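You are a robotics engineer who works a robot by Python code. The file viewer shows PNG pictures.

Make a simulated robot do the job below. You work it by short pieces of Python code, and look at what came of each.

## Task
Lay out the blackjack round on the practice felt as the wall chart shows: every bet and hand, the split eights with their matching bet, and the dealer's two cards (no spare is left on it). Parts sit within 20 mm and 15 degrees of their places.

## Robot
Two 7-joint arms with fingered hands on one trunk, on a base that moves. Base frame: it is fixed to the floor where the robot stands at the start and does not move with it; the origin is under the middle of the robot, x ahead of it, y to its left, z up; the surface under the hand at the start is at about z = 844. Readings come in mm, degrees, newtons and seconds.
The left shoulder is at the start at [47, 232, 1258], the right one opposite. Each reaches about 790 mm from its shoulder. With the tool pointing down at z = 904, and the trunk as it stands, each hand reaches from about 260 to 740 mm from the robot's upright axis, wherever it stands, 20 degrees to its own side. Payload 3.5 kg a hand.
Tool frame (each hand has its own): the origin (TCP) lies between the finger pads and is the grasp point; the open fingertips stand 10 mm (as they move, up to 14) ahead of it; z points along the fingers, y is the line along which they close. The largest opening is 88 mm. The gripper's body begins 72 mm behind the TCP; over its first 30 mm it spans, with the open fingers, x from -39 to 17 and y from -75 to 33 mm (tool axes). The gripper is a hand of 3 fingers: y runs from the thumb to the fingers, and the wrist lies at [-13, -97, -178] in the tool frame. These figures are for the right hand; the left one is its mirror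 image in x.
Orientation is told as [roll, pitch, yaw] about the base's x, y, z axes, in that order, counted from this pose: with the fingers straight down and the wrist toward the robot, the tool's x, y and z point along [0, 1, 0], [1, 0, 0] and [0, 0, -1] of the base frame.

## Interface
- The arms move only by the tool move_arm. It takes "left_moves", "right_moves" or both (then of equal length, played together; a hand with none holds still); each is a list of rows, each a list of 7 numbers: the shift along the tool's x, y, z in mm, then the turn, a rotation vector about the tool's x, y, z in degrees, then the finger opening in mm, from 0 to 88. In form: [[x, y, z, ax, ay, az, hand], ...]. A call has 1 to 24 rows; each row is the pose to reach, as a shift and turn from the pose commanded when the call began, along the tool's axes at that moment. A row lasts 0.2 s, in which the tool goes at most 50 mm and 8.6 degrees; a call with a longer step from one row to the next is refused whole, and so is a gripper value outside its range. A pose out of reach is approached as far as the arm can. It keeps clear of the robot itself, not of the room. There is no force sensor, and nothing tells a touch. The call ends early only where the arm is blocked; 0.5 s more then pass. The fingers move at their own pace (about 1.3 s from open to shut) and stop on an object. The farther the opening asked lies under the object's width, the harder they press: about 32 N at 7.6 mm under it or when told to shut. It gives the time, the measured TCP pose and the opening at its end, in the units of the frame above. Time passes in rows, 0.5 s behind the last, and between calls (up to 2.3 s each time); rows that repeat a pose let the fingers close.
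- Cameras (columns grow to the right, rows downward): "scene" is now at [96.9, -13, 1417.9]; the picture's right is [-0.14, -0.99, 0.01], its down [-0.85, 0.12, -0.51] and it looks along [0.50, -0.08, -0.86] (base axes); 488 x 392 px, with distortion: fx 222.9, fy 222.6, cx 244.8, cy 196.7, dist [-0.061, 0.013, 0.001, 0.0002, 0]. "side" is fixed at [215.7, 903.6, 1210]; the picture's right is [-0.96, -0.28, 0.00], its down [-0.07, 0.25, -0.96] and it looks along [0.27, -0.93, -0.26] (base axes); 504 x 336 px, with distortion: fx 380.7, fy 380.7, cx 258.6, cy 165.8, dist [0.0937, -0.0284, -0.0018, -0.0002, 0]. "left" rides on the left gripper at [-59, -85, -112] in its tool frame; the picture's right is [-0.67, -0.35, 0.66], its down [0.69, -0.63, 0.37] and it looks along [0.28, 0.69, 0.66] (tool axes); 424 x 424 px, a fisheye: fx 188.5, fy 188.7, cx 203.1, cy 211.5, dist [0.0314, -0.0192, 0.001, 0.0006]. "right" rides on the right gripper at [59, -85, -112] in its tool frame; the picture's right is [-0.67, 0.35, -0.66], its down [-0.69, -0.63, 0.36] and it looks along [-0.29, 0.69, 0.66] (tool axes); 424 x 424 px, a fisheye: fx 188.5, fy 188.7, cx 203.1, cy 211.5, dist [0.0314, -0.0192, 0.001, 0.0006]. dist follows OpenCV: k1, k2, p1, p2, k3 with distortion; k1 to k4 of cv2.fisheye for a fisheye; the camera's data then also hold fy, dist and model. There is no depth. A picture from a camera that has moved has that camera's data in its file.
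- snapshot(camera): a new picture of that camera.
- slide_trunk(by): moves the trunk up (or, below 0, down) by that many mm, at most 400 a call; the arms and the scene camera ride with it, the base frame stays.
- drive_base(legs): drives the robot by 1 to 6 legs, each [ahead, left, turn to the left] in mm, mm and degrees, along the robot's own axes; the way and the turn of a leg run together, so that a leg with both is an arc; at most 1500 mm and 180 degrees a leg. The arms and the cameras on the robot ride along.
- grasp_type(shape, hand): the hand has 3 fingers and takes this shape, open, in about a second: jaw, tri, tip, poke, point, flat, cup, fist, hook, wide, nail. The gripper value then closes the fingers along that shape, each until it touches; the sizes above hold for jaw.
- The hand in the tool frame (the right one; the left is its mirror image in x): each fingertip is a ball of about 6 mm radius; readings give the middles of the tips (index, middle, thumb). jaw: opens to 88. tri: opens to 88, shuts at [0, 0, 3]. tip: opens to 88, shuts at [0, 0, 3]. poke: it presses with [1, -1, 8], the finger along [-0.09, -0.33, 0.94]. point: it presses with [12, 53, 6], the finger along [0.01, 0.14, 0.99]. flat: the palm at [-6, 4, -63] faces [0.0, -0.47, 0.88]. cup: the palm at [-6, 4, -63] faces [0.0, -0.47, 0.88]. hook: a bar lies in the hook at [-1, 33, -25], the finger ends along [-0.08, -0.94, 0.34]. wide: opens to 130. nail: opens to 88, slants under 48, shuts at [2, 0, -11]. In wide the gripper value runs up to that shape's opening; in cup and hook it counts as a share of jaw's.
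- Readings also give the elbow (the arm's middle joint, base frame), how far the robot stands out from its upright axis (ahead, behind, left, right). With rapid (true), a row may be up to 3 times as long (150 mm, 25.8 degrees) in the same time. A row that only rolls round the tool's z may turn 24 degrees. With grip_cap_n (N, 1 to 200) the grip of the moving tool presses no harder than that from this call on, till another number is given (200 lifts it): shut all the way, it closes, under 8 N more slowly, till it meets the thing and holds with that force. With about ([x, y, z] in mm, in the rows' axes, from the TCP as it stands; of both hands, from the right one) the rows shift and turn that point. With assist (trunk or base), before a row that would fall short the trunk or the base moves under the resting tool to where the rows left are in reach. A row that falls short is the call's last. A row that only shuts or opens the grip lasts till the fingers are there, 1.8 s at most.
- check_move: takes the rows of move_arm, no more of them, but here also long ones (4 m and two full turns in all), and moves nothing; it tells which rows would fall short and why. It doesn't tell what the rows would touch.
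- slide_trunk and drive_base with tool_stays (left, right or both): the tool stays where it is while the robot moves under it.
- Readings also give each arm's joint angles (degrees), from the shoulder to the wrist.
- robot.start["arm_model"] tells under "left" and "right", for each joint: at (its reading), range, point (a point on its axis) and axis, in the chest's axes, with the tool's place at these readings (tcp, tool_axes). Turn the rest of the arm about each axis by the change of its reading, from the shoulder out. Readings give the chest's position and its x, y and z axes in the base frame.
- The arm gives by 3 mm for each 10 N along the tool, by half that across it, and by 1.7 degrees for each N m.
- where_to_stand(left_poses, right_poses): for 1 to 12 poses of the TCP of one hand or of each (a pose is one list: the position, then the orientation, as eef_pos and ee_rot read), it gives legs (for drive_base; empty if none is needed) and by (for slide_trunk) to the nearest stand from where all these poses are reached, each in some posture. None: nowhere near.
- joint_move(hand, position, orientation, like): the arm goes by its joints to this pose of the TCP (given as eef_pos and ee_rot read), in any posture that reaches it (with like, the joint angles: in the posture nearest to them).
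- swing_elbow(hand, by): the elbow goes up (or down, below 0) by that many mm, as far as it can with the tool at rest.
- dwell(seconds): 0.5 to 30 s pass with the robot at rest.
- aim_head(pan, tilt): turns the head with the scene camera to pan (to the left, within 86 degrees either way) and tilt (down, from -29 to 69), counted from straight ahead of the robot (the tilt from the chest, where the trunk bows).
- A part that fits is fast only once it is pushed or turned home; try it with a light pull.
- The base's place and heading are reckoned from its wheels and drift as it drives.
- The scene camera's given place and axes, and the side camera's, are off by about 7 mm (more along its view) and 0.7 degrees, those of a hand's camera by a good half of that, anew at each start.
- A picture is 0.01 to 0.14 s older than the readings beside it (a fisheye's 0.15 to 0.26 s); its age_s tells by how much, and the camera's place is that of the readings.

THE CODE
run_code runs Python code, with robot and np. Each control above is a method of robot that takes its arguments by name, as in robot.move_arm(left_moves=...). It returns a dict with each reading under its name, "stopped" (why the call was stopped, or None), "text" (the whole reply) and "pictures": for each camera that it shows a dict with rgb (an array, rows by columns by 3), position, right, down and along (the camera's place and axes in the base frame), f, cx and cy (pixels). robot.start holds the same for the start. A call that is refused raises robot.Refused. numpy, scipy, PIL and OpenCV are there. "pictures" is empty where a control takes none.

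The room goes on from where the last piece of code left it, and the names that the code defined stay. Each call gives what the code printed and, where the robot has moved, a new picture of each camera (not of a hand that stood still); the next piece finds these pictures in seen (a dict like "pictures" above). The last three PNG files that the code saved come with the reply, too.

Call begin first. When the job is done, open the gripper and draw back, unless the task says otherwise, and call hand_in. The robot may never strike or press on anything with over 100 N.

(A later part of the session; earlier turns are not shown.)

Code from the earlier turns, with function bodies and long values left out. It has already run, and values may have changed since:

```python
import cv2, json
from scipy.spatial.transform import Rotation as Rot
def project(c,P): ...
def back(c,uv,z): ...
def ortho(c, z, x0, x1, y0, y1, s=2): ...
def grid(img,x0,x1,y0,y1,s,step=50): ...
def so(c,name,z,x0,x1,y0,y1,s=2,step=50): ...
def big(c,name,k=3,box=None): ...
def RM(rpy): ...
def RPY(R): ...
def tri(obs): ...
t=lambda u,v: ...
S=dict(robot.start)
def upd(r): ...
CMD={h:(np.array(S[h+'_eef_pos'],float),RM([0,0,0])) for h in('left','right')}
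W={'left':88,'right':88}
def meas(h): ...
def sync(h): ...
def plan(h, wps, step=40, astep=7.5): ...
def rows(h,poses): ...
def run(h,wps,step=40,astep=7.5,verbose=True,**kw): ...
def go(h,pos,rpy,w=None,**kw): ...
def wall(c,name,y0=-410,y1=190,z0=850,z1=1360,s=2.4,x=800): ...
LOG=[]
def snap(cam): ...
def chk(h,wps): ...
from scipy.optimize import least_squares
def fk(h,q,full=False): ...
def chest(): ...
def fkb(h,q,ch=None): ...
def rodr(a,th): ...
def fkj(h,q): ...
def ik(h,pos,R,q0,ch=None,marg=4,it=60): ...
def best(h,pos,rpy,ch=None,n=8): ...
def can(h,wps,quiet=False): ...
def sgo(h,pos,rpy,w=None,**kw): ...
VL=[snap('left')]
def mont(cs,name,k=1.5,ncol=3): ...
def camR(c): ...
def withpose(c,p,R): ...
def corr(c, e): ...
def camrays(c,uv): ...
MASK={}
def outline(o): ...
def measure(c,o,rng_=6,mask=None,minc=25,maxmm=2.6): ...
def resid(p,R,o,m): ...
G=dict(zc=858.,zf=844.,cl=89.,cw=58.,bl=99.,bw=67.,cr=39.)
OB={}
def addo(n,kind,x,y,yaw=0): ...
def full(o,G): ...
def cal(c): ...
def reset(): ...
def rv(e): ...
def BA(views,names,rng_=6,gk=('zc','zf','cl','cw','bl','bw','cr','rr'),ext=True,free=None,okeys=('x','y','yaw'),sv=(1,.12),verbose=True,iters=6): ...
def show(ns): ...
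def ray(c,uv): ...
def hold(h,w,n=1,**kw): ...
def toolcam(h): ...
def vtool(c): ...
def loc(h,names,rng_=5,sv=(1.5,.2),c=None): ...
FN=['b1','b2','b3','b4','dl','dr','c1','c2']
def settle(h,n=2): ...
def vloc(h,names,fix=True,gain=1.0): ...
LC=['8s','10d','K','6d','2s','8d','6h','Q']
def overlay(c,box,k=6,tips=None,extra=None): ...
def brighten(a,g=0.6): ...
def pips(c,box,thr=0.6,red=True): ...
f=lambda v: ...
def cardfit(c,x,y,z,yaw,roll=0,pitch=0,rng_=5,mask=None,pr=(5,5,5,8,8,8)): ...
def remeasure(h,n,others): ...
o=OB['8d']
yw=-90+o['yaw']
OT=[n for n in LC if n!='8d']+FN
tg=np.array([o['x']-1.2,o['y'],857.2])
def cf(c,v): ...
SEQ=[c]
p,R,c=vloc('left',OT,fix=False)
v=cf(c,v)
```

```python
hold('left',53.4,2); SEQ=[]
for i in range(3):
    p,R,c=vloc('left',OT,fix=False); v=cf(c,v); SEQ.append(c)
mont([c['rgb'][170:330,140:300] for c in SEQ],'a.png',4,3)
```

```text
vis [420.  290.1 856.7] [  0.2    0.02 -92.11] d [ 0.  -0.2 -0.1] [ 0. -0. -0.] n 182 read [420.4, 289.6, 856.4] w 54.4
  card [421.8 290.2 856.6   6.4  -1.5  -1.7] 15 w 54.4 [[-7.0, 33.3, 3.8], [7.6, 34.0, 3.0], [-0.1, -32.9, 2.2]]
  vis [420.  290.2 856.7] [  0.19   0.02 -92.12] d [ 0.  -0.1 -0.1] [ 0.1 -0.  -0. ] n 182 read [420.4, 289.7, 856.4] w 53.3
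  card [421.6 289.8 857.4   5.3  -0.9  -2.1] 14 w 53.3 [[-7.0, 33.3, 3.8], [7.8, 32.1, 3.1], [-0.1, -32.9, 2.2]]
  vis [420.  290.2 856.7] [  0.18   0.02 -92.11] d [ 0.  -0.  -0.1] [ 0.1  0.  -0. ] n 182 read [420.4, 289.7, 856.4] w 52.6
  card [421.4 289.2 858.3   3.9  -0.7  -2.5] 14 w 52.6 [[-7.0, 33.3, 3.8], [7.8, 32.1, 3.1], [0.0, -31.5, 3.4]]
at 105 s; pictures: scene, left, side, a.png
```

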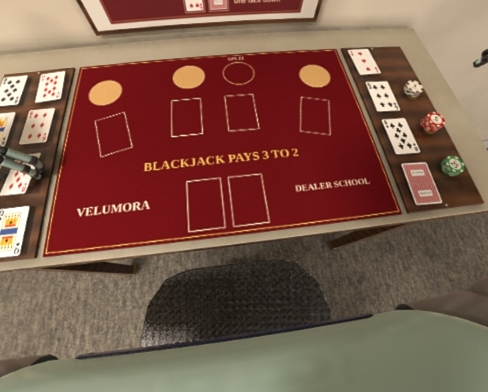

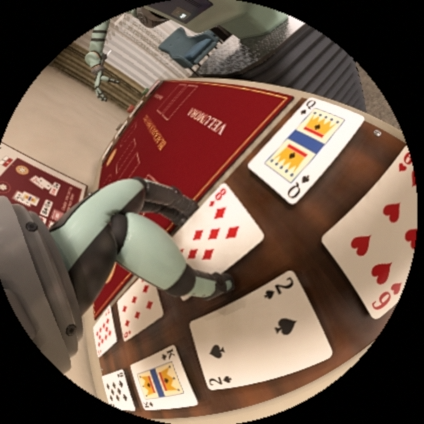

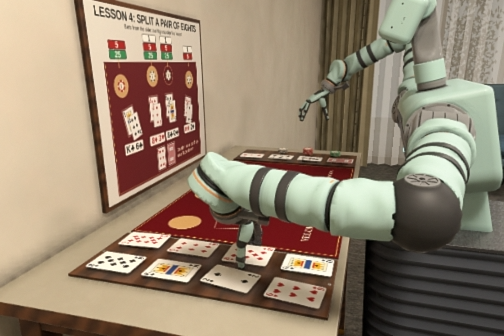

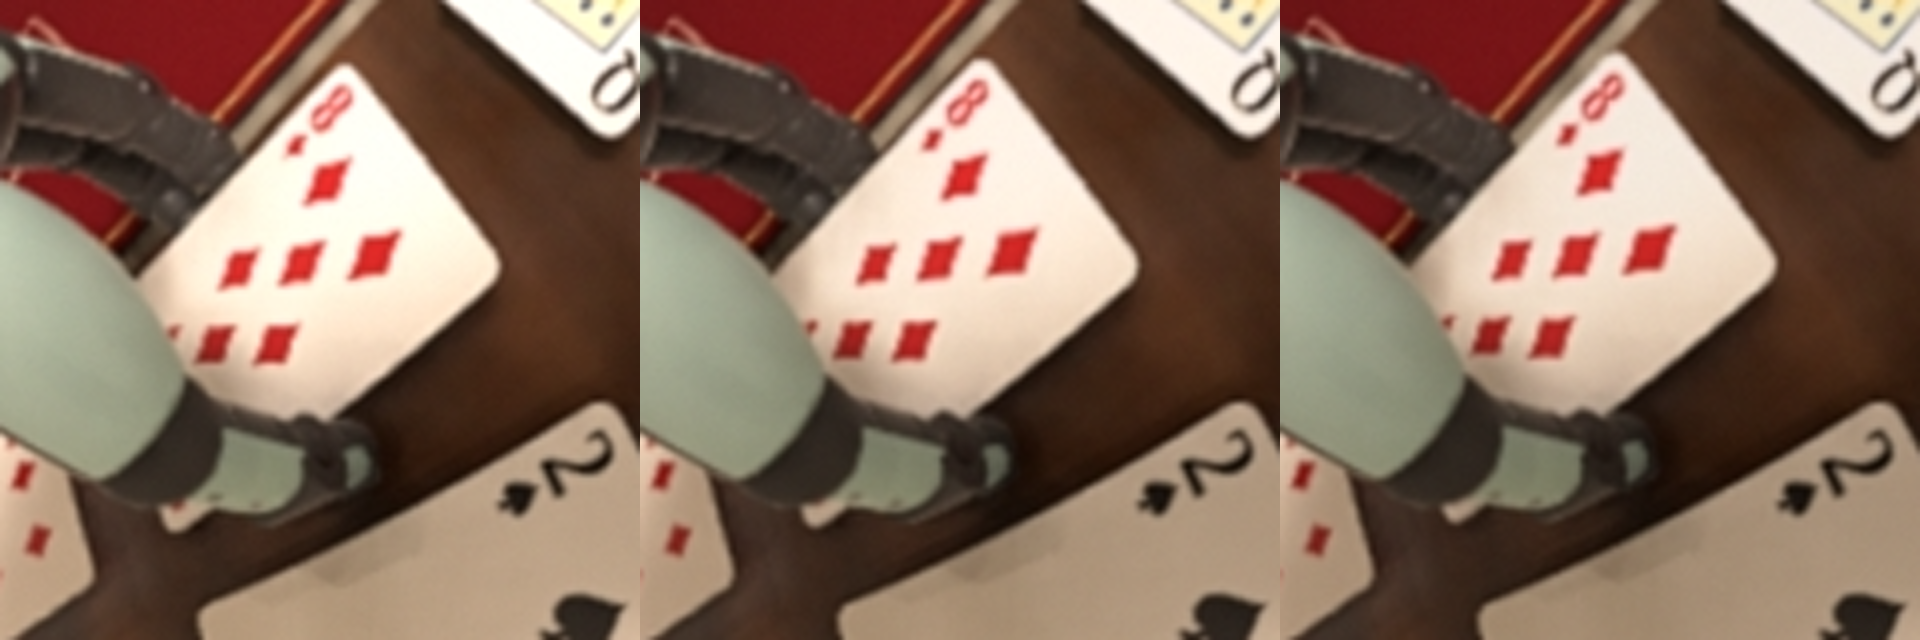

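```python
PL=np.array([[-26.6,-9.6,0],[-26.6,9.6,0],[-13.3,0,0],[0,-9.6,0],[0,9.6,0]])
def cardM(v): return Rot.from_euler('xyz',v[3:],degrees=True).as_matrix()
def pipfit(c,v):
    k=cal(c); a=c['rgb'].astype(float); wgt=np.clip(((a[...,0]-a[...,1])/(a[...,0]+1)-0.2)/0.5,0,1)
    n,lab,st,cen=cv2.connectedComponentsWithStats(((wgt>0.3)&(a[...,0]>130)).astype(np.uint8))
    pr=project(k,PL@cardM(v).T+v[:3]); B=[]
    cand=[i for i in range(1,n) if 30<st[i,4]<160]
    for q in pr:
        i=min(cand,key=lambda i:np.linalg.norm(cen[i]-q)); mm=cv2.dilate((lab==i).astype(np.uint8),np.ones((3,3)))*wgt
        yy,xx=np.mgrid[:424,:424]; B.append([(xx*mm).sum()/mm.sum(),(yy*mm).sum()/mm.sum()])
    s_=least_squares(lambda v:(project(k,PL@cardM(v).T+v[:3])-B).ravel(),v); v=s_.x
    E=np.array([[0,28.8,0],[0,-28.8,0]])@cardM(v).T+v[:3]; print(np.round(v,1),'res',round(np.abs(s_.fun).max(),2),'thumb/finger edge',np.round(E,1).tolist(),c['S']['left_width']); return v
v=np.array([421.9,289.4,857.4,0,0,-2.3])
for c in [c for c in LOG if c['name']=='left'][-7:]: v=pipfit(c,v)
```

```text
[421.6 289.8 857.7  -0.6   0.2  -2.4] res 0.06 thumb/finger edge [[422.9, 318.6, 857.5], [420.4, 261.0, 858.0]] 63.8
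[421.6 289.8 857.8  -0.5   0.2  -2.4] res 0.04 thumb/finger edge [[422.8, 318.6, 857.5], [420.4, 261.0, 858.0]] 59.4
[421.4 290.2 858.2  -0.4   0.5  -2.6] res 0.08 thumb/finger edge [[422.7, 318.9, 858.0], [420.1, 261.4, 858.4]] 57.6
[421.6 291.  857.9  -0.3   0.1  -1.5] res 0.03 thumb/finger edge [[422.3, 319.8, 857.8], [420.8, 262.2, 858.0]] 56.7
[420.6 289.2 859.8  -4.5   2.3  -3.6] res 0.08 thumb/finger edge [[422.3, 317.9, 857.5], [418.8, 260.5, 862.0]] 54.4
[420.1 288.9 860.8  -6.3   3.   -4.4] res 0.07 thumb/finger edge [[422.1, 317.5, 857.6], [418.1, 260.4, 863.9]] 53.3
[419.6 288.8 862.1  -8.1   4.1  -5.2] res 0.05 thumb/finger edge [[421.9, 317.3, 858.1], [417.3, 260.4, 866.2]] 52.6
at 105 s; pictures: none, as the robot has not moved
```

```python
p,R,c=vloc('left',OT,fix=False); v=pipfit(c,v); SEQ=[c]
p,R=CMD['left']; run('left',[(p+[0,0,6],R,W['left'],2)],verbose=False); v=v+[0,0,4,0,0,0]
for i in range(2):
    p,R,c=vloc('left',OT,fix=False); v=pipfit(c,v); SEQ.append(c)
mont([c['rgb'][170:330,140:300] for c in SEQ],'a.png',4,3)
```

```text
vis [420.  290.2 856.7] [  0.17   0.02 -92.11] d [ 0.  -0.1 -0.1] [ 0.1  0.  -0. ] n 182 read [420.4, 289.7, 856.4] w 52.6
[419.6 288.8 862.1  -8.2   4.1  -5.2] res 0.06 thumb/finger edge [[421.9, 317.2, 858.0], [417.3, 260.4, 866.2]] 52.6
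  vis [419.2 289.6 862.4] [  0.13   0.18 -92.13] d [-0.7 -0.6 -0.4] [ 0.2  0.  -0. ] n 189 read [420.6, 289.4, 861.3] w 53.3
[420.3 292.8 858.6  -7.4  -0.3  -4.2] res 0.06 thumb/finger edge [[422.4, 321.3, 854.9], [418.3, 264.4, 862.3]] 53.3
  vis [419.3 289.6 862.3] [  0.11   0.17 -92.13] d [-0.7 -0.6 -0.5] [ 0.2  0.1 -0. ] n 189 read [420.6, 289.3, 861.3] w 53.3
[420.3 292.9 858.7  -7.6  -0.2  -4.2] res 0.06 thumb/finger edge [[422.4, 321.3, 854.9], [418.2, 264.4, 862.5]] 53.3
at 108 s; pictures: scene, left, side, a.png
```

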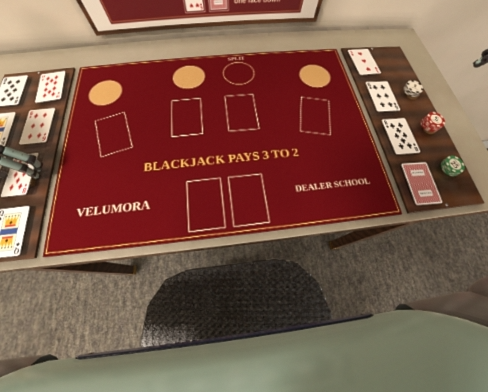

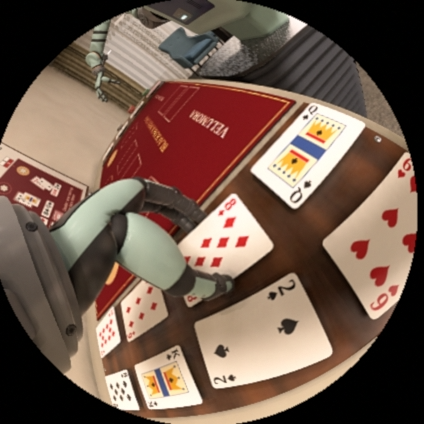

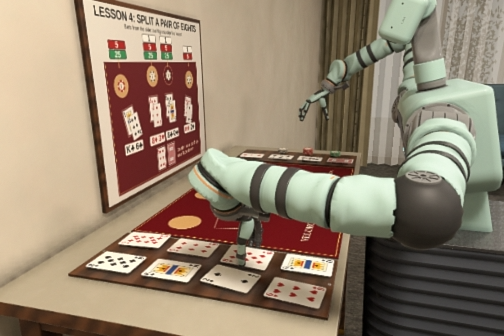

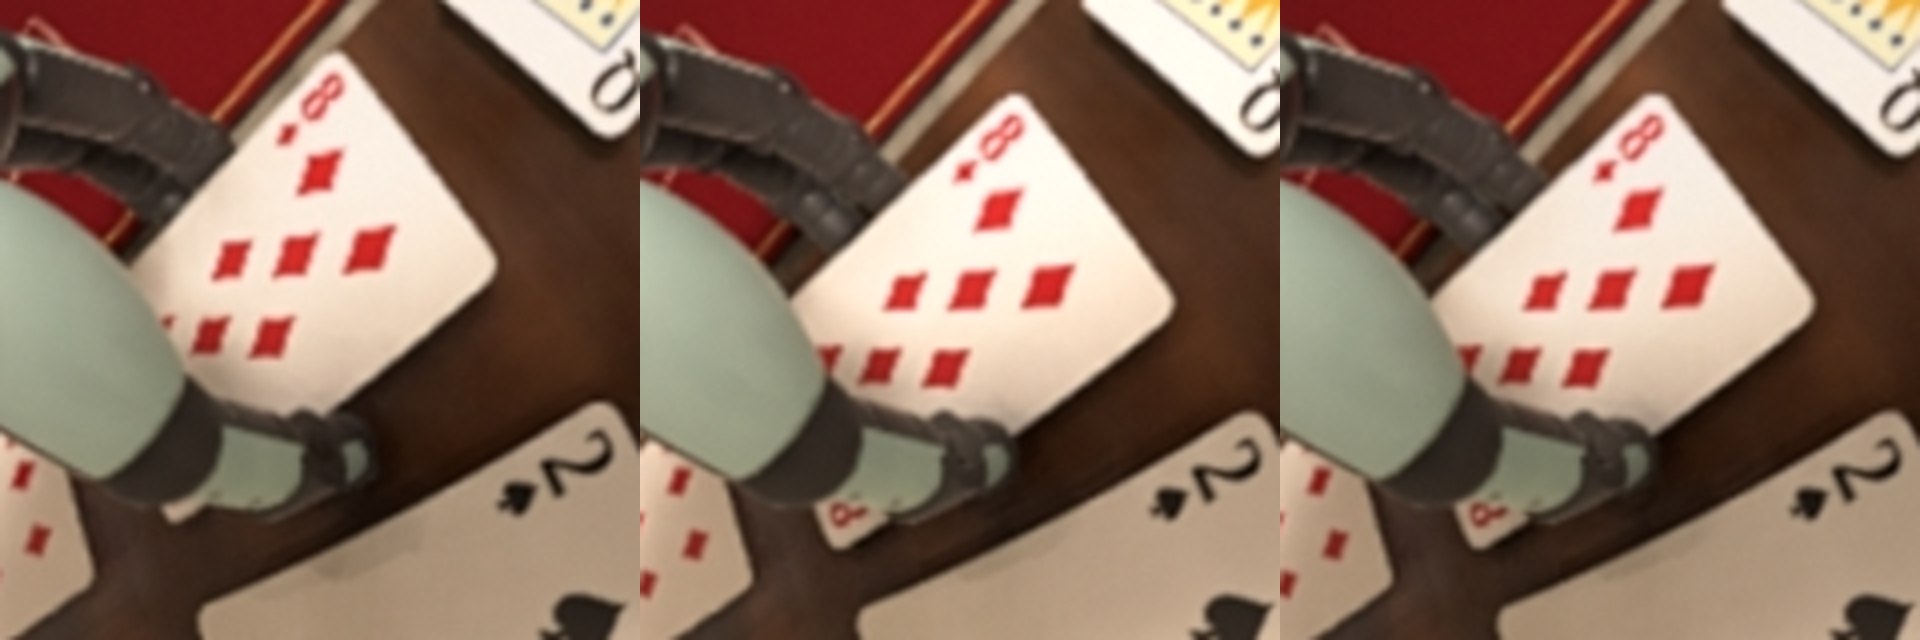

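```python
hold('left',64,3); p,R,c=vloc('left',OT); v=pipfit(c,v)
p,R=CMD['left']; run('left',[(p+[0,0,14],R,64,5)],verbose=False); v=np.array([420.3,292.9,857.7,0,0,-4.2])
p,R,c=vloc('left',OT); v=pipfit(c,v); print(cardfit(c,v[0],v[1],G['zc'],v[5],pr=(5,5,.1,.1,.1,5)))
big(c,'a.png',5,(140,170,330,360))
```

```text
vis [419.3 289.6 862.3] [  0.12   0.17 -92.12] d [-0.7 -0.6 -0.5] [ 0.2  0.1 -0. ] n 189 read [420.6, 289.3, 861.3] w 64.4
[420.3 292.7 857.7  -0.4   0.4  -4.4] res 0.05 thumb/finger edge [[422.5, 321.4, 857.5], [418.1, 264.0, 857.9]] 64.4
  vis [419.9 290.1 875.5] [  0.1    0.19 -92.13] d [ 0.6  0.5 -0.8] [ 0.  0. -0.] n 196 read [420.8, 291.0, 873.8] w 64.4
[420.2 292.9 857.9  -0.4   0.6  -4.4] res 0.03 thumb/finger edge [[422.4, 321.6, 857.7], [418.0, 264.1, 858.2]] 64.4
(array([420.61962296, 292.38114335, 857.38504181,   0.00001941,
        -0.00012704,  -4.16622277]), 18)
at 110 s; pictures: scene, left, side, a.png
```

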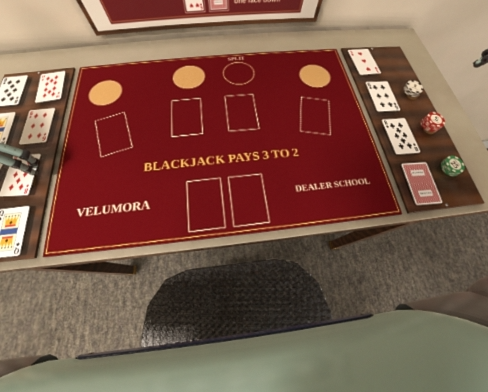

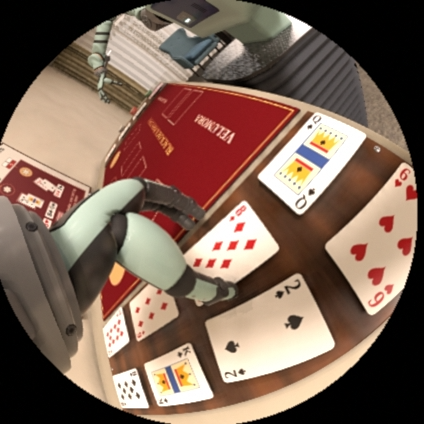

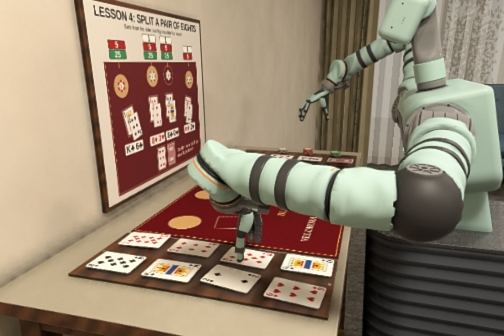

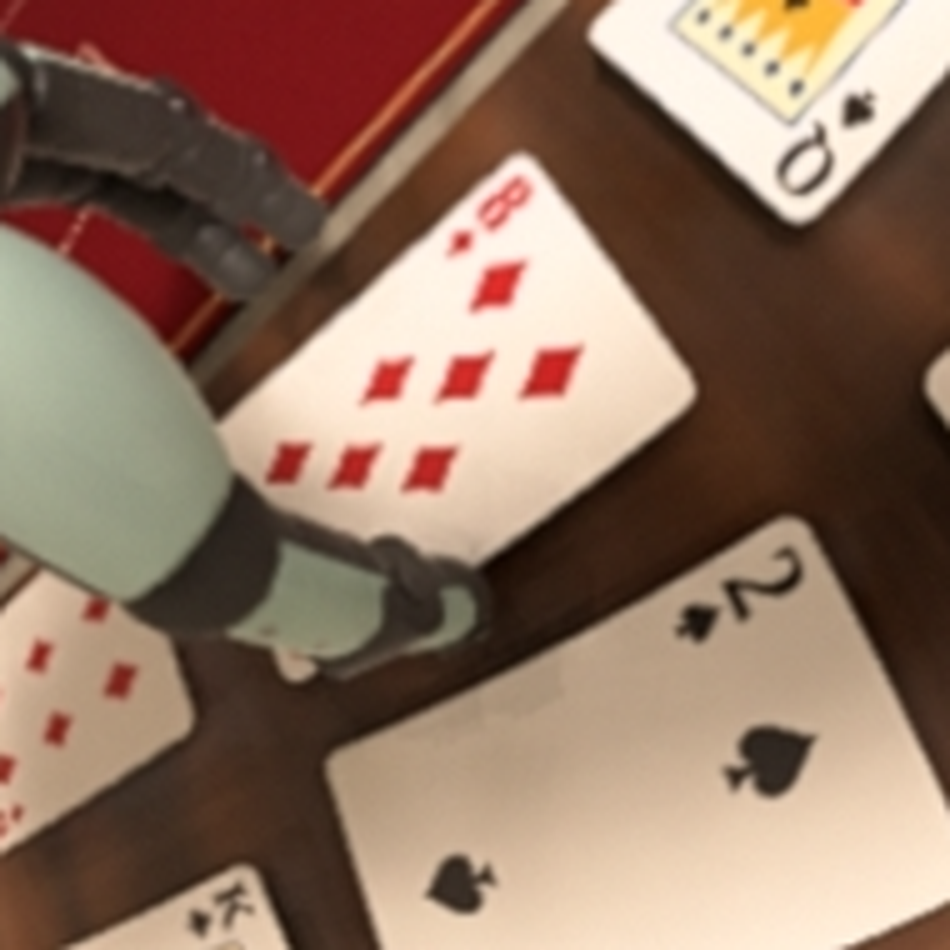

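```python
yw=-93.5
go('left',[419.5,291.5,875],[0,0,yw],64,verbose=False)
go('left',[419.5,291.5,859.8],[0,0,yw],64,step=5,verbose=False); p,R,c=vloc('left',OT); v=pipfit(c,v)
go('left',[419.5,285,859.8],[0,0,yw],64,step=2,verbose=False); p,R,c=vloc('left',OT); v=pipfit(c,v-[0,3,0,0,0,0]); print(S['left_fingertips'])
go('left',[419.5,v[1]-1,859.8],[0,0,yw],64,step=2,verbose=False)
SEQ=[]
for w in(59.5,56):
    hold('left',w,6); p,R,c=vloc('left',OT,fix=False); v=pipfit(c,v); SEQ.append(c); print(S['left_fingertips'])
mont([c['rgb'][170:330,140:300] for c in SEQ],'a.png',4,3)
```

```text
vis [419.7 290.9 861. ] [  0.05  -0.39 -93.61] d [ 0.2 -0.6  1.2] [-0.4 -0.  -0.1] n 185 read [421.3, 289.9, 860.9] w 64.4
[420.2 292.9 857.9  -0.4   0.4  -4.2] res 0.05 thumb/finger edge [[422.4, 321.7, 857.7], [418.1, 264.2, 858.1]] 64.4
  vis [419.5 285.5 859.4] [ -0.01   0.16 -93.63] d [-0.   0.5 -0.4] [ 0.2 -0.  -0.1] n 182 read [421.1, 286.2, 858.3] w 64.4
[420.1 289.7 857.9  -0.4   0.5  -3.9] res 0.08 thumb/finger edge [[422.1, 318.4, 857.7], [418.1, 260.9, 858.0]] 64.4
[[-7.0, 37.8, 3.7], [7.6, 36.5, 2.4], [-0.3, -39.4, 3.2]]
  vis [419.4 288.7 860.2] [  0.     0.13 -93.62] d [-0.1  0.   0.4] [ 0.1 -0.  -0.1] n 184 read [420.6, 288.8, 859.5] w 58.9
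[420.1 289.7 858.   -0.6   0.5  -4.1] res 0.06 thumb/finger edge [[422.1, 318.4, 857.7], [418.0, 261.0, 858.3]] 58.9
[[-6.3, 36.5, 2.6], [8.5, 34.7, 3.2], [0.1, -38.0, 3.2]]
  vis [419.4 288.6 860.2] [  0.01   0.14 -93.62] d [-0.1 -0.   0.4] [ 0.1 -0.  -0.1] n 184 read [420.6, 288.8, 859.5] w 56.4
[420.2 289.2 857.7  -0.6   0.2  -4.1] res 0.04 thumb/finger edge [[422.2, 318.0, 857.3], [418.1, 260.5, 858.0]] 56.4
[[-6.5, 34.1, 2.7], [8.5, 34.7, 3.2], [0.1, -34.8, 2.7]]
at 119 s; pictures: scene, left, side, a.png
```

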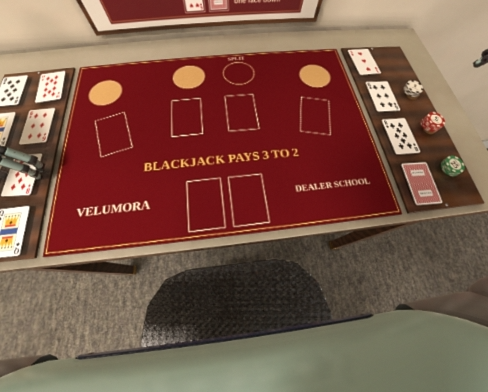

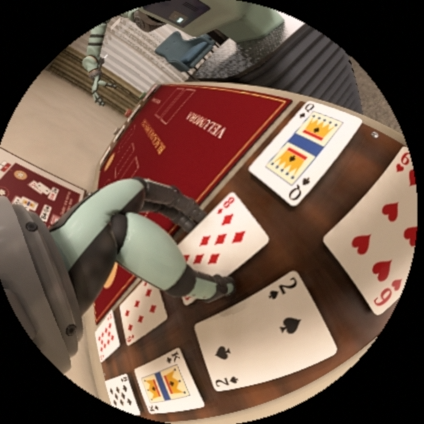

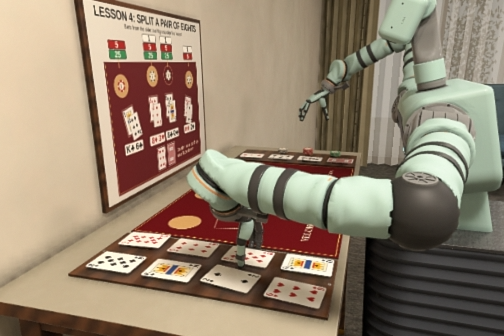

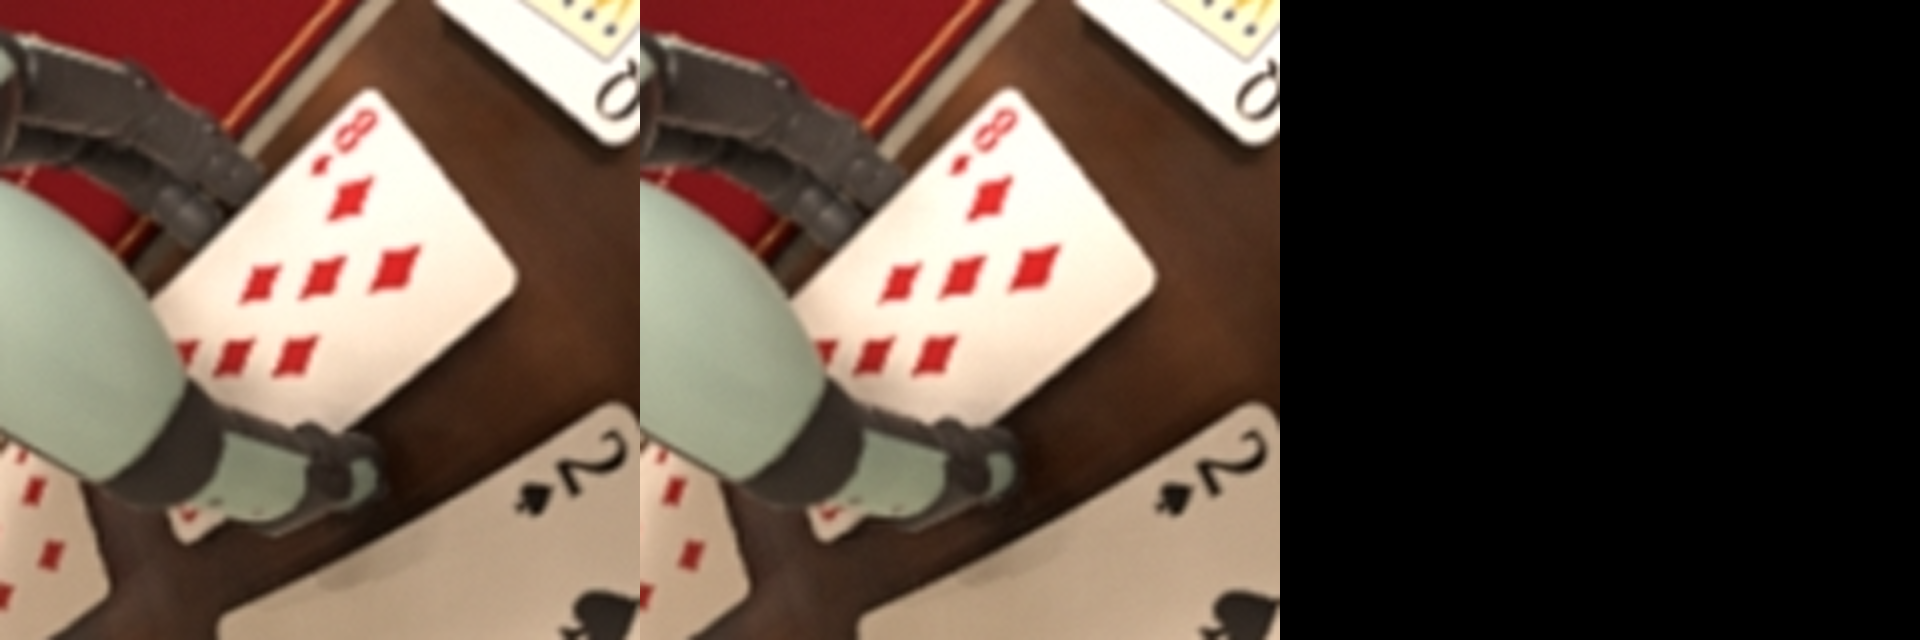

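```python
hold('left',52.8,2); SEQ=[]
for i in range(3):
    p,R,c=vloc('left',OT,fix=False); v=pipfit(c,v); SEQ.append(c); print(S['left_fingertips'])
mont([c['rgb'][170:330,140:300] for c in SEQ],'a.png',4,3)
```

```text
vis [419.4 288.6 860.3] [ -0.     0.14 -93.62] d [-0.1 -0.   0.5] [ 0.1 -0.  -0.1] n 184 read [420.6, 288.8, 859.7] w 54.3
[420.  289.6 858.   -0.5   0.4  -4.3] res 0.05 thumb/finger edge [[422.2, 318.3, 857.7], [417.9, 260.9, 858.3]] 54.3
[[-7.0, 32.8, 3.6], [7.8, 33.9, 3.5], [-0.3, -34.5, 1.6]]
  vis [419.4 288.6 860.3] [ -0.01   0.14 -93.63] d [-0.1 -0.   0.5] [ 0.1  0.  -0.1] n 184 read [420.6, 288.8, 859.7] w 54.3
[420.  289.6 858.   -0.5   0.5  -4.3] res 0.06 thumb/finger edge [[422.2, 318.4, 857.8], [417.9, 260.9, 858.3]] 54.3
[[-7.0, 32.8, 3.6], [7.8, 33.9, 3.5], [-0.3, -34.5, 1.6]]
  vis [419.4 288.6 860.3] [ -0.     0.13 -93.62] d [-0.1 -0.   0.5] [ 0.1 -0.  -0.1] n 184 read [420.6, 288.8, 859.7] w 54.2
[420.1 289.6 858.   -0.6   0.4  -4.3] res 0.06 thumb/finger edge [[422.2, 318.3, 857.7], [417.9, 260.9, 858.3]] 54.2
[[-7.0, 32.8, 3.6], [7.8, 33.9, 3.5], [-0.3, -34.5, 1.6]]
at 122 s; pictures: scene, side, a.png
```

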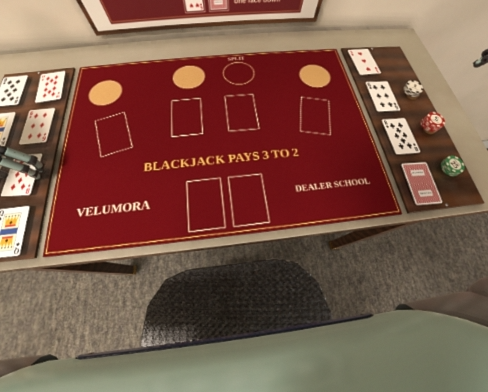

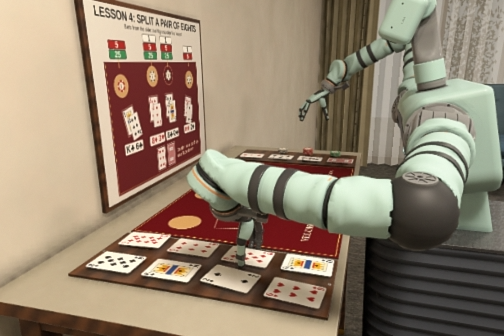

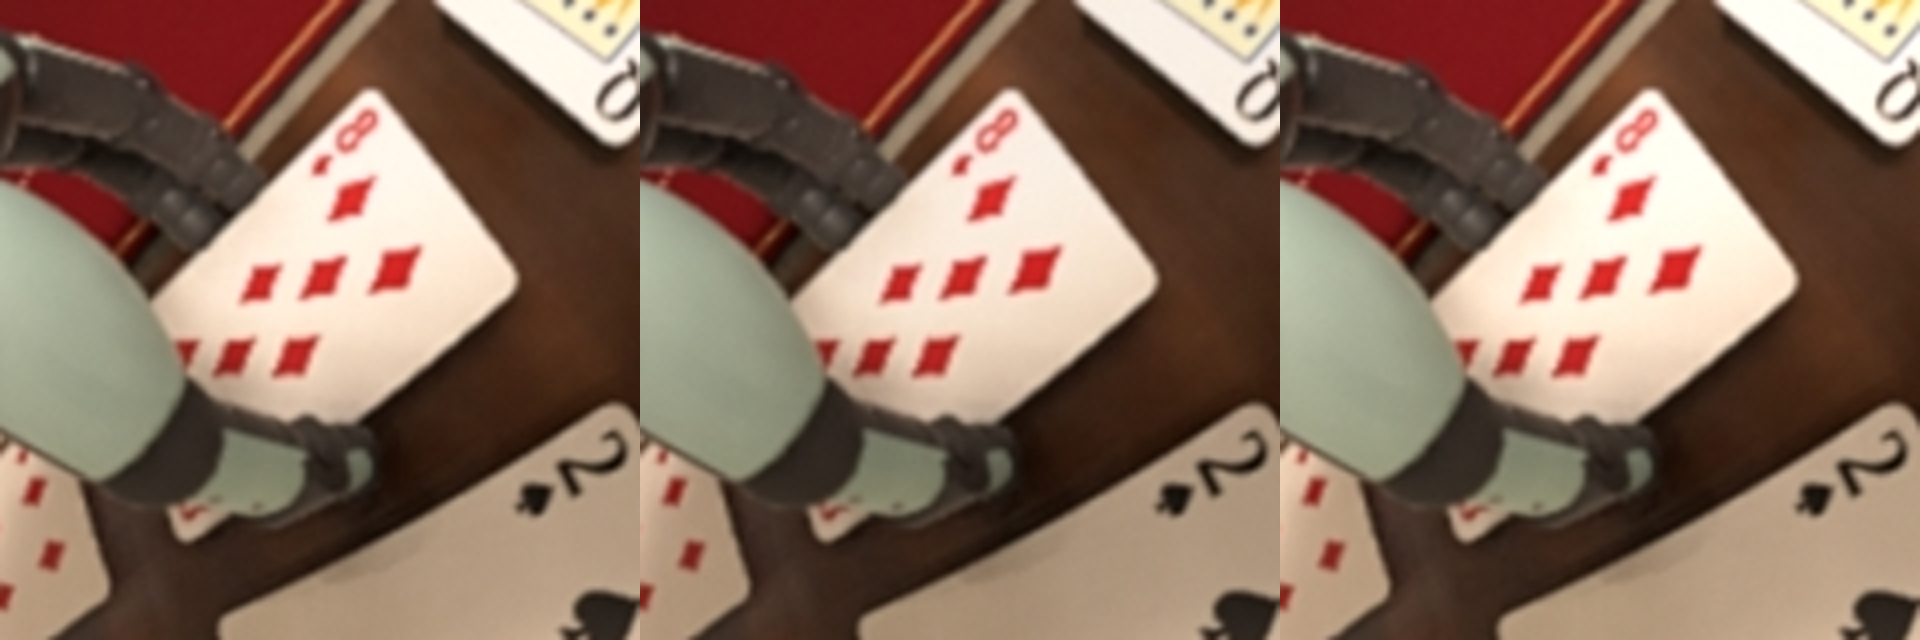

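```python
p,R=CMD['left']; run('left',[(p+[0,0,6],R,W['left'],2)],verbose=False); v=v+[0,0,4,0,0,0]; SEQ=[]
for i in range(3):
    p,R,c=vloc('left',OT,fix=False); v=pipfit(c,v); SEQ.append(c)
mont([c['rgb'][170:330,140:300] for c in SEQ],'a.png',4,3)
```

```text
vis [419.1 288.8 866. ] [ -0.02   0.15 -93.63] d [-0.4  0.1  0.2] [ 0.1  0.  -0.1] n 189 read [420.6, 287.9, 865.6] w 52.1
[420.2 291.1 857.4  -0.8   0.1  -5.8] res 0.03 thumb/finger edge [[423.1, 319.7, 857.0], [417.2, 262.4, 857.8]] 52.1
  vis [419.1 288.7 865.9] [  0.01   0.18 -93.62] d [-0.4  0.1  0.1] [ 0.2 -0.  -0.1] n 189 read [420.6, 287.9, 865.5] w 52.1
[420.2 291.1 857.4  -0.7   0.1  -5.7] res 0.03 thumb/finger edge [[423.0, 319.7, 857.0], [417.3, 262.4, 857.7]] 52.1
  vis [419.1 288.8 865.9] [ -0.02   0.15 -93.63] d [-0.4  0.1  0.1] [ 0.2  0.  -0.1] n 189 read [420.6, 288.0, 865.5] w 52.1
[420.2 291.  857.3  -0.8   0.1  -5.8] res 0.04 thumb/finger edge [[423.1, 319.6, 856.9], [417.3, 262.3, 857.7]] 52.1
at 124 s; pictures: scene, left, side, a.png
```

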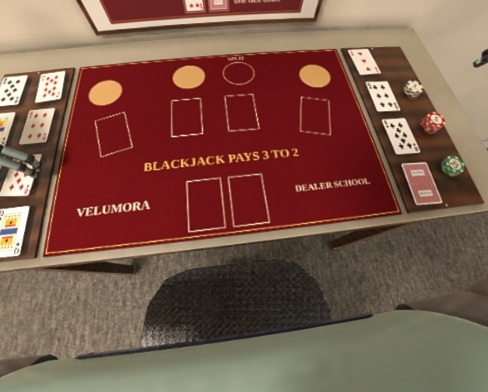

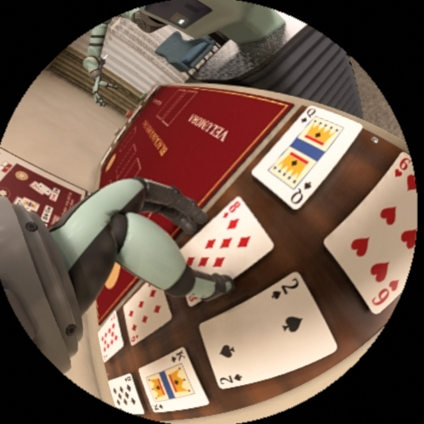

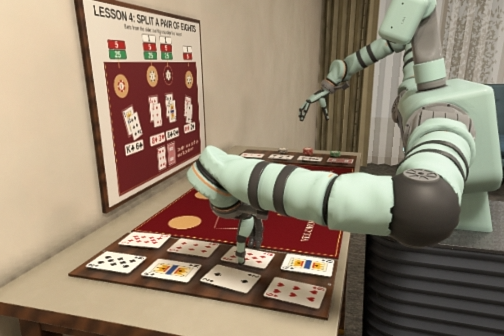

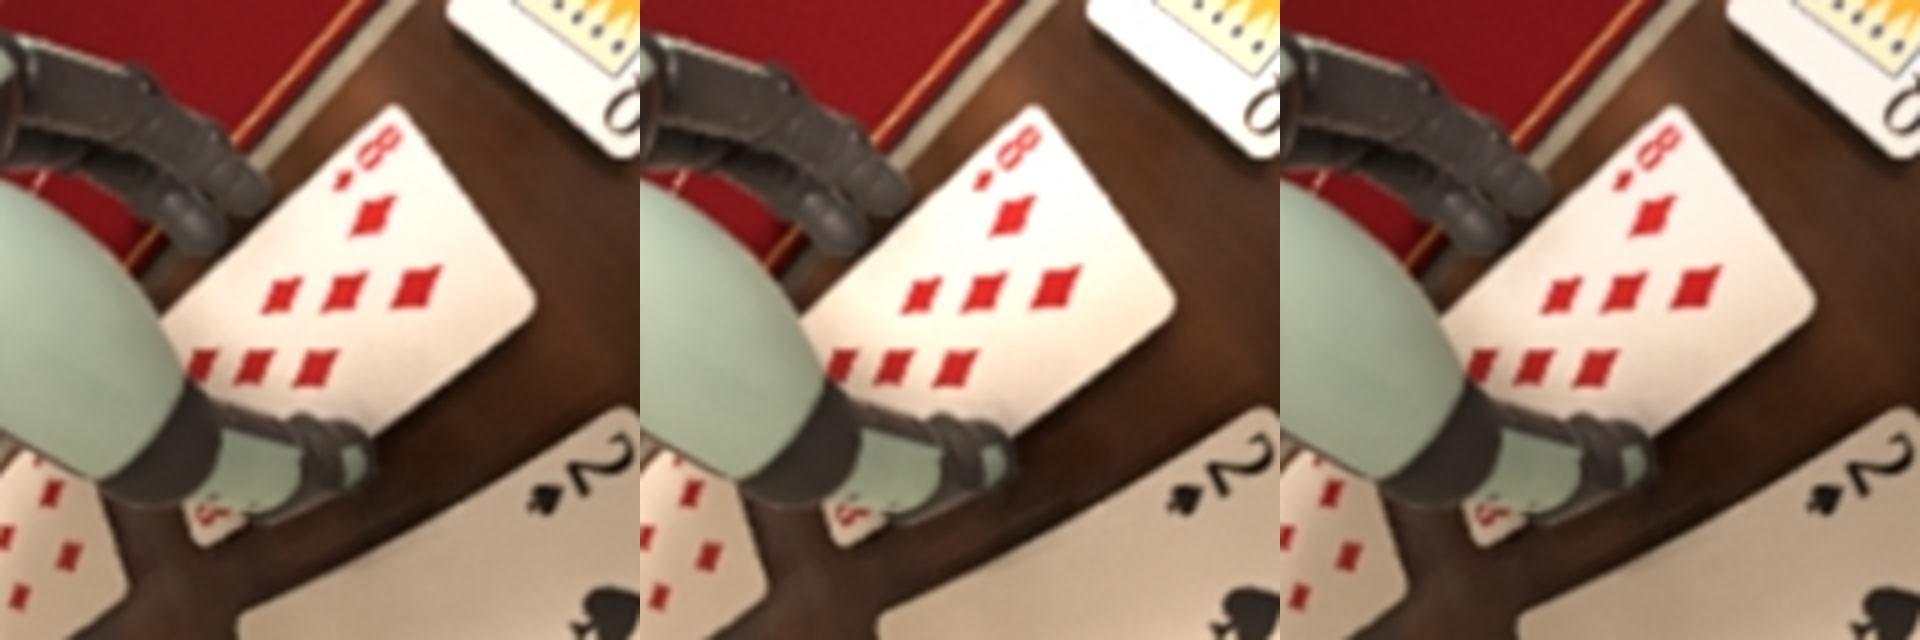

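```python
hold('left',64,3)
go('left',[419.3,290.2,866],[0,0,-95],64,verbose=False); yw=-95
for z in(858,856,855,854,853):
    go('left',[419.3,290.2,z],[0,0,yw],64,step=3,verbose=False); p,R,c=vloc('left',OT,fix=(z>=858)); 
v=pipfit(c,v); print(S['left_fingertips'])
go('left',[419.3,290.2,857],[0,0,yw],64,step=3,verbose=False); p,R,c=vloc('left',OT)
```

```text
vis [419.4 290.2 858.1] [ -0.05   0.07 -94.92] d [ 0.1 -0.   0.1] [0.1 0.  0.1] n 185 read [419.8, 290.7, 856.7] w 63.0
  vis [418.8 290.4 856.3] [  0.07  -0.07 -94.84] d [-0.5  0.2  0.3] [-0.1 -0.1  0.2] n 176 read [420.0, 291.0, 855.3] w 63.2
  vis [419.  290.6 856.5] [  0.08  -0.17 -94.83] d [-0.3  0.4  1.5] [-0.2 -0.1  0.2] n 180 read [420.1, 291.1, 855.5] w 63.0
  vis [418.9 290.6 856.1] [  0.17  -0.37 -94.85] d [-0.4  0.4  2.1] [-0.4 -0.1  0.1] n 180 read [420.0, 291.2, 855.1] w 63.0
  vis [418.9 290.6 856.2] [  0.23  -0.46 -94.85] d [-0.4  0.4  3.2] [-0.5 -0.2  0.2] n 180 read [420.1, 291.2, 855.1] w 63.0
[420.  291.4 857.9  -0.4   0.4  -5.9] res 0.06 thumb/finger edge [[422.9, 320.1, 857.7], [417.1, 262.8, 858.1]] 63.0
[[-7.4, 38.6, 2.8], [7.4, 38.3, 3.0], [0.4, -39.2, 2.0]]
  vis [418.8 290.2 857.5] [ -0.04  -0.   -94.94] d [-0.5 -0.   0.5] [0.  0.  0.1] n 183 read [420.3, 289.4, 856.5] w 64.9
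at 133 s; pictures: scene, left, side
```

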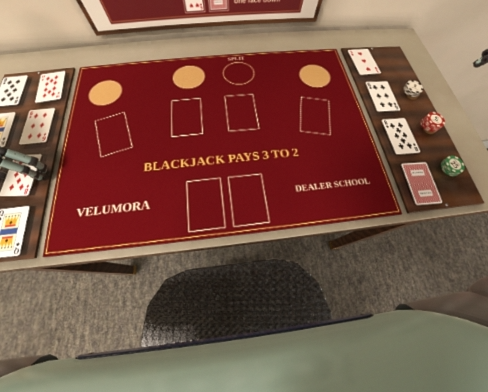

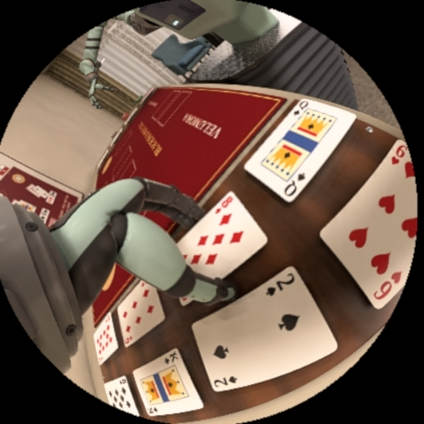

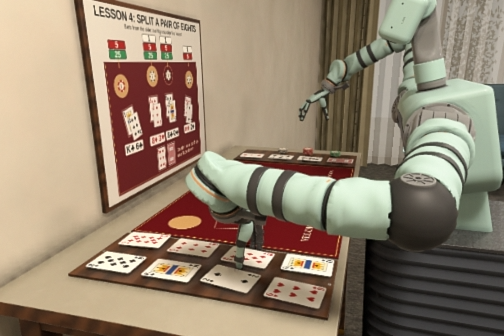

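```python
def blob(c,P,r=5):
    k=cal(c); u=project(k,P)
    if not(8<u[0]<415 and 8<u[1]<415) or not MASK[c['name']][int(u[1]),int(u[0])]: return None
    x0,y0=int(u[0])-r,int(u[1])-r; a=c['rgb'][y0:y0+2*r+1,x0:x0+2*r+1,2].astype(float); a=np.clip(a-np.median(a)-12,0,None)
    if a.sum()<60: return None
    yy,xx=np.mgrid[:2*r+1,:2*r+1]; return (x0+(xx*a).sum()/a.sum(),y0+(yy*a).sum()/a.sum())
VV=[c for c in LOG if c['name']=='left' and 'dv' in c]
for P in([262,326,848],[698,326,848]):
    ob=[]
    for c in VL+VV[-30::6]:
        b=blob(c,P,4)
        if b: ob.append((cal(c),b))
    if len(ob)>1: print(tri(ob))
big(LOG[-1],'a.png',8,(180,250,350,400))
```

```text
(array([262.91349208, 326.97942293, 848.31655573]), [array([-0.3,  0.3]), array([-0.1, -0.3]), array([0.2, 0. ]), array([-0. ,  0.1]), array([0.1, 0.1]), array([ 0.2, -0.3])])
(array([705.22743737, 326.68537476, 852.3817151 ]), [array([0.8, 1.1]), array([-1. , -0.5]), array([-0.2, -0.5]), array([-1. , -0.8]), array([0.2, 0.4]), array([0. , 0.5]), array([0. , 0.1]), array([0.2, 0.6])])
at 133 s; pictures: a.png
```

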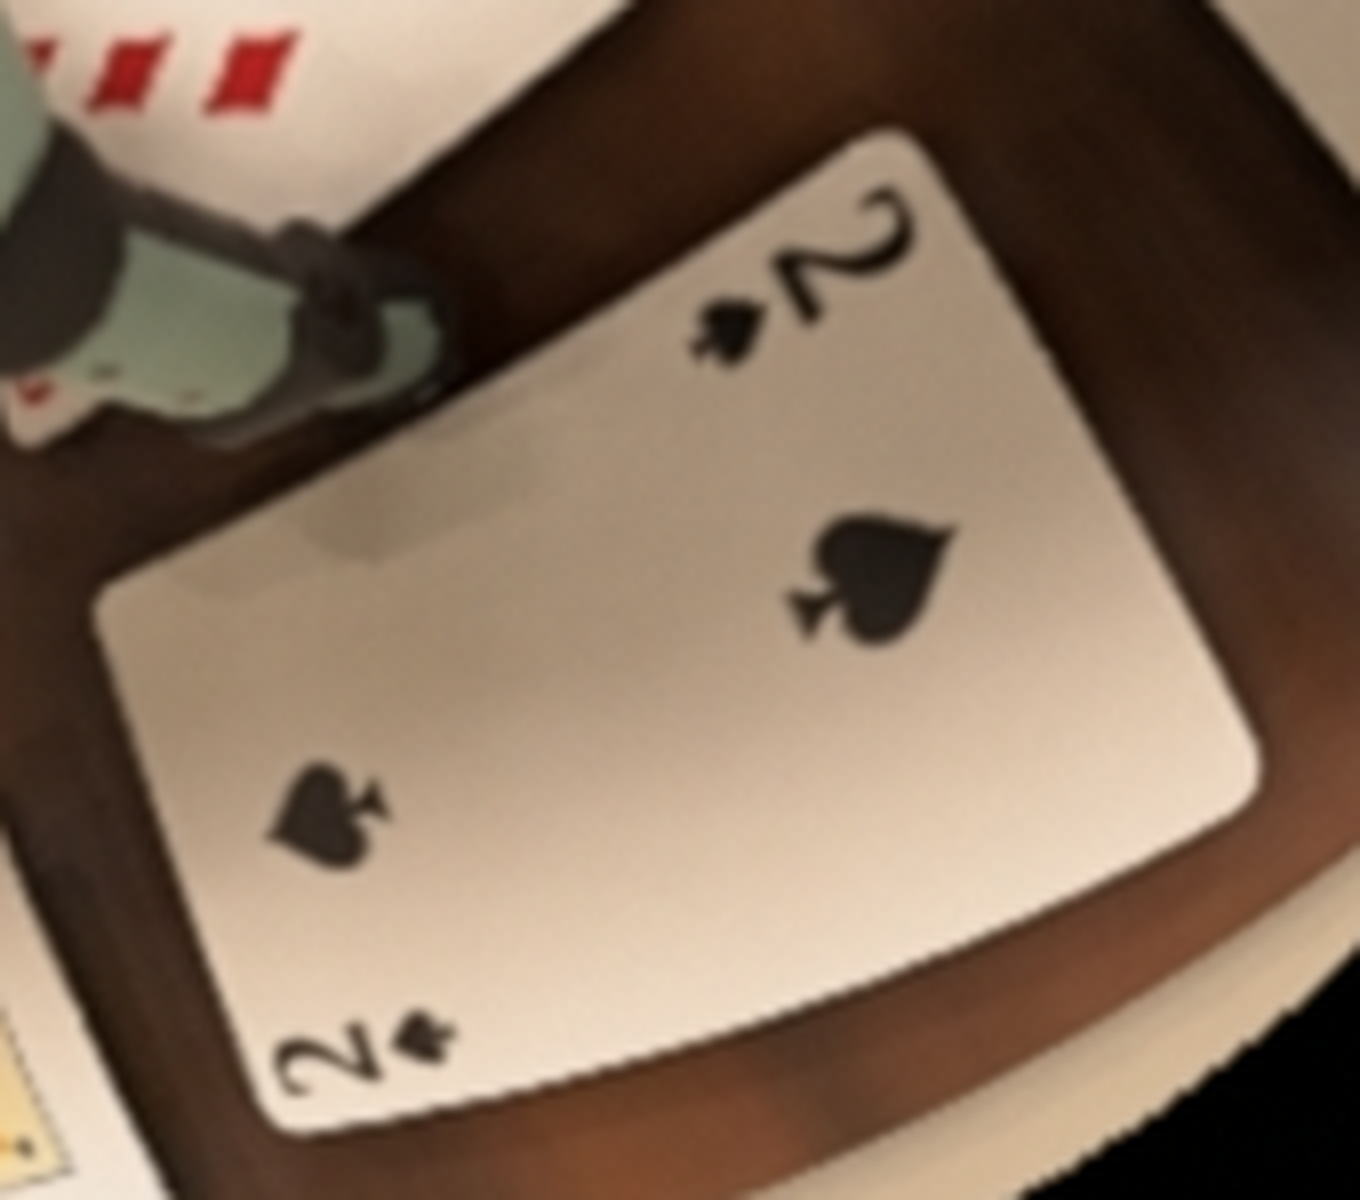

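```python
rp=[-2,0,-95.5]
go('left',[419,290.2,858],rp,64,step=3,verbose=False); p,R,c=vloc('left',OT)
go('left',[419,285,857.3],rp,64,step=2,verbose=False); p,R,c=vloc('left',OT); v=pipfit(c,v-[0,2,0,0,0,0])
go('left',[419,v[1]-1,857.3],rp,64,step=2,verbose=False); p,R,c=vloc('left',OT)
SEQ=[]
for w in(59.5,56):
    hold('left',w,6); p,R,c=vloc('left',OT,fix=False); v=pipfit(c,v); SEQ.append(c); print(S['left_fingertips'])
hold('left',52.8,2)
for i in range(2):
    p,R,c=vloc('left',OT,fix=False); v=pipfit(c,v); SEQ.append(c); print(S['left_fingertips'])
mont([c['rgb'][170:330,140:300] for c in SEQ[1:]],'a.png',4,3)
```

```text
vis [418.4 290.6 857.8] [ -1.99   0.04 -95.43] d [-0.6  0.4 -0.2] [ 0.  -0.   0.1] n 182 read [420.0, 289.8, 856.7] w 63.4
  vis [420.6 284.2 857. ] [ -1.97   0.06 -95.41] d [ 1.6 -0.8 -0.3] [ 0.1 -0.   0.1] n 185 read [422.2, 283.5, 856.2] w 63.3
[420.  288.7 857.9  -0.1   0.5  -6.7] res 0.07 thumb/finger edge [[423.3, 317.3, 857.8], [416.6, 260.1, 857.9]] 63.3
  vis [418.3 288.  857.4] [ -1.96   0.01 -95.42] d [-0.7  0.3  0.1] [ 0.  -0.   0.1] n 181 read [419.0, 288.0, 857.3] w 63.2
  vis [418.4 288.2 857.1] [ -1.99   0.04 -95.43] d [ 0.1  0.2 -0.2] [ 0.  0. -0.] n 181 read [419.0, 287.9, 857.5] w 59.0
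[420.1 288.3 857.5  -0.6   0.2  -6.7] res 0.05 thumb/finger edge [[423.4, 316.9, 857.2], [416.7, 259.7, 857.8]] 59.0
[[-7.3, 36.6, 3.2], [7.0, 34.7, 2.6], [0.2, -37.1, 1.4]]
  vis [418.4 288.2 857.1] [ -1.99   0.04 -95.43] d [ 0.1  0.2 -0.2] [ 0.  0. -0.] n 181 read [419.0, 287.9, 857.5] w 56.0
[420.1 288.2 857.4  -0.6   0.2  -6.8] res 0.05 thumb/finger edge [[423.5, 316.8, 857.1], [416.7, 259.6, 857.7]] 56.0
[[-7.0, 34.2, 2.7], [7.0, 34.7, 2.6], [-0.4, -35.4, 1.8]]
  vis [418.4 288.2 857.1] [ -1.99   0.05 -95.43] d [ 0.1  0.2 -0.2] [ 0.  0. -0.] n 181 read [419.0, 287.9, 857.5] w 51.4
[418.3 287.1 861.1 -12.5  -1.3  -9.4] res 0.07 thumb/finger edge [[423.1, 314.8, 854.9], [413.6, 259.4, 867.4]] 51.4
[[-6.9, 32.0, 2.4], [7.3, 32.4, 2.8], [0.5, -32.2, 1.9]]
  vis [418.4 288.2 857.1] [ -2.     0.04 -95.43] d [ 0.1  0.2 -0.2] [ 0.  0. -0.] n 181 read [419.0, 287.9, 857.5] w 51.4
[418.4 287.  861.  -12.5  -1.4  -9.4] res 0.07 thumb/finger edge [[423.1, 314.7, 854.8], [413.7, 259.3, 867.3]] 51.4
[[-6.9, 32.0, 2.4], [7.3, 32.4, 2.8], [0.5, -32.2, 1.9]]
at 142 s; pictures: scene, left, side, a.png
```

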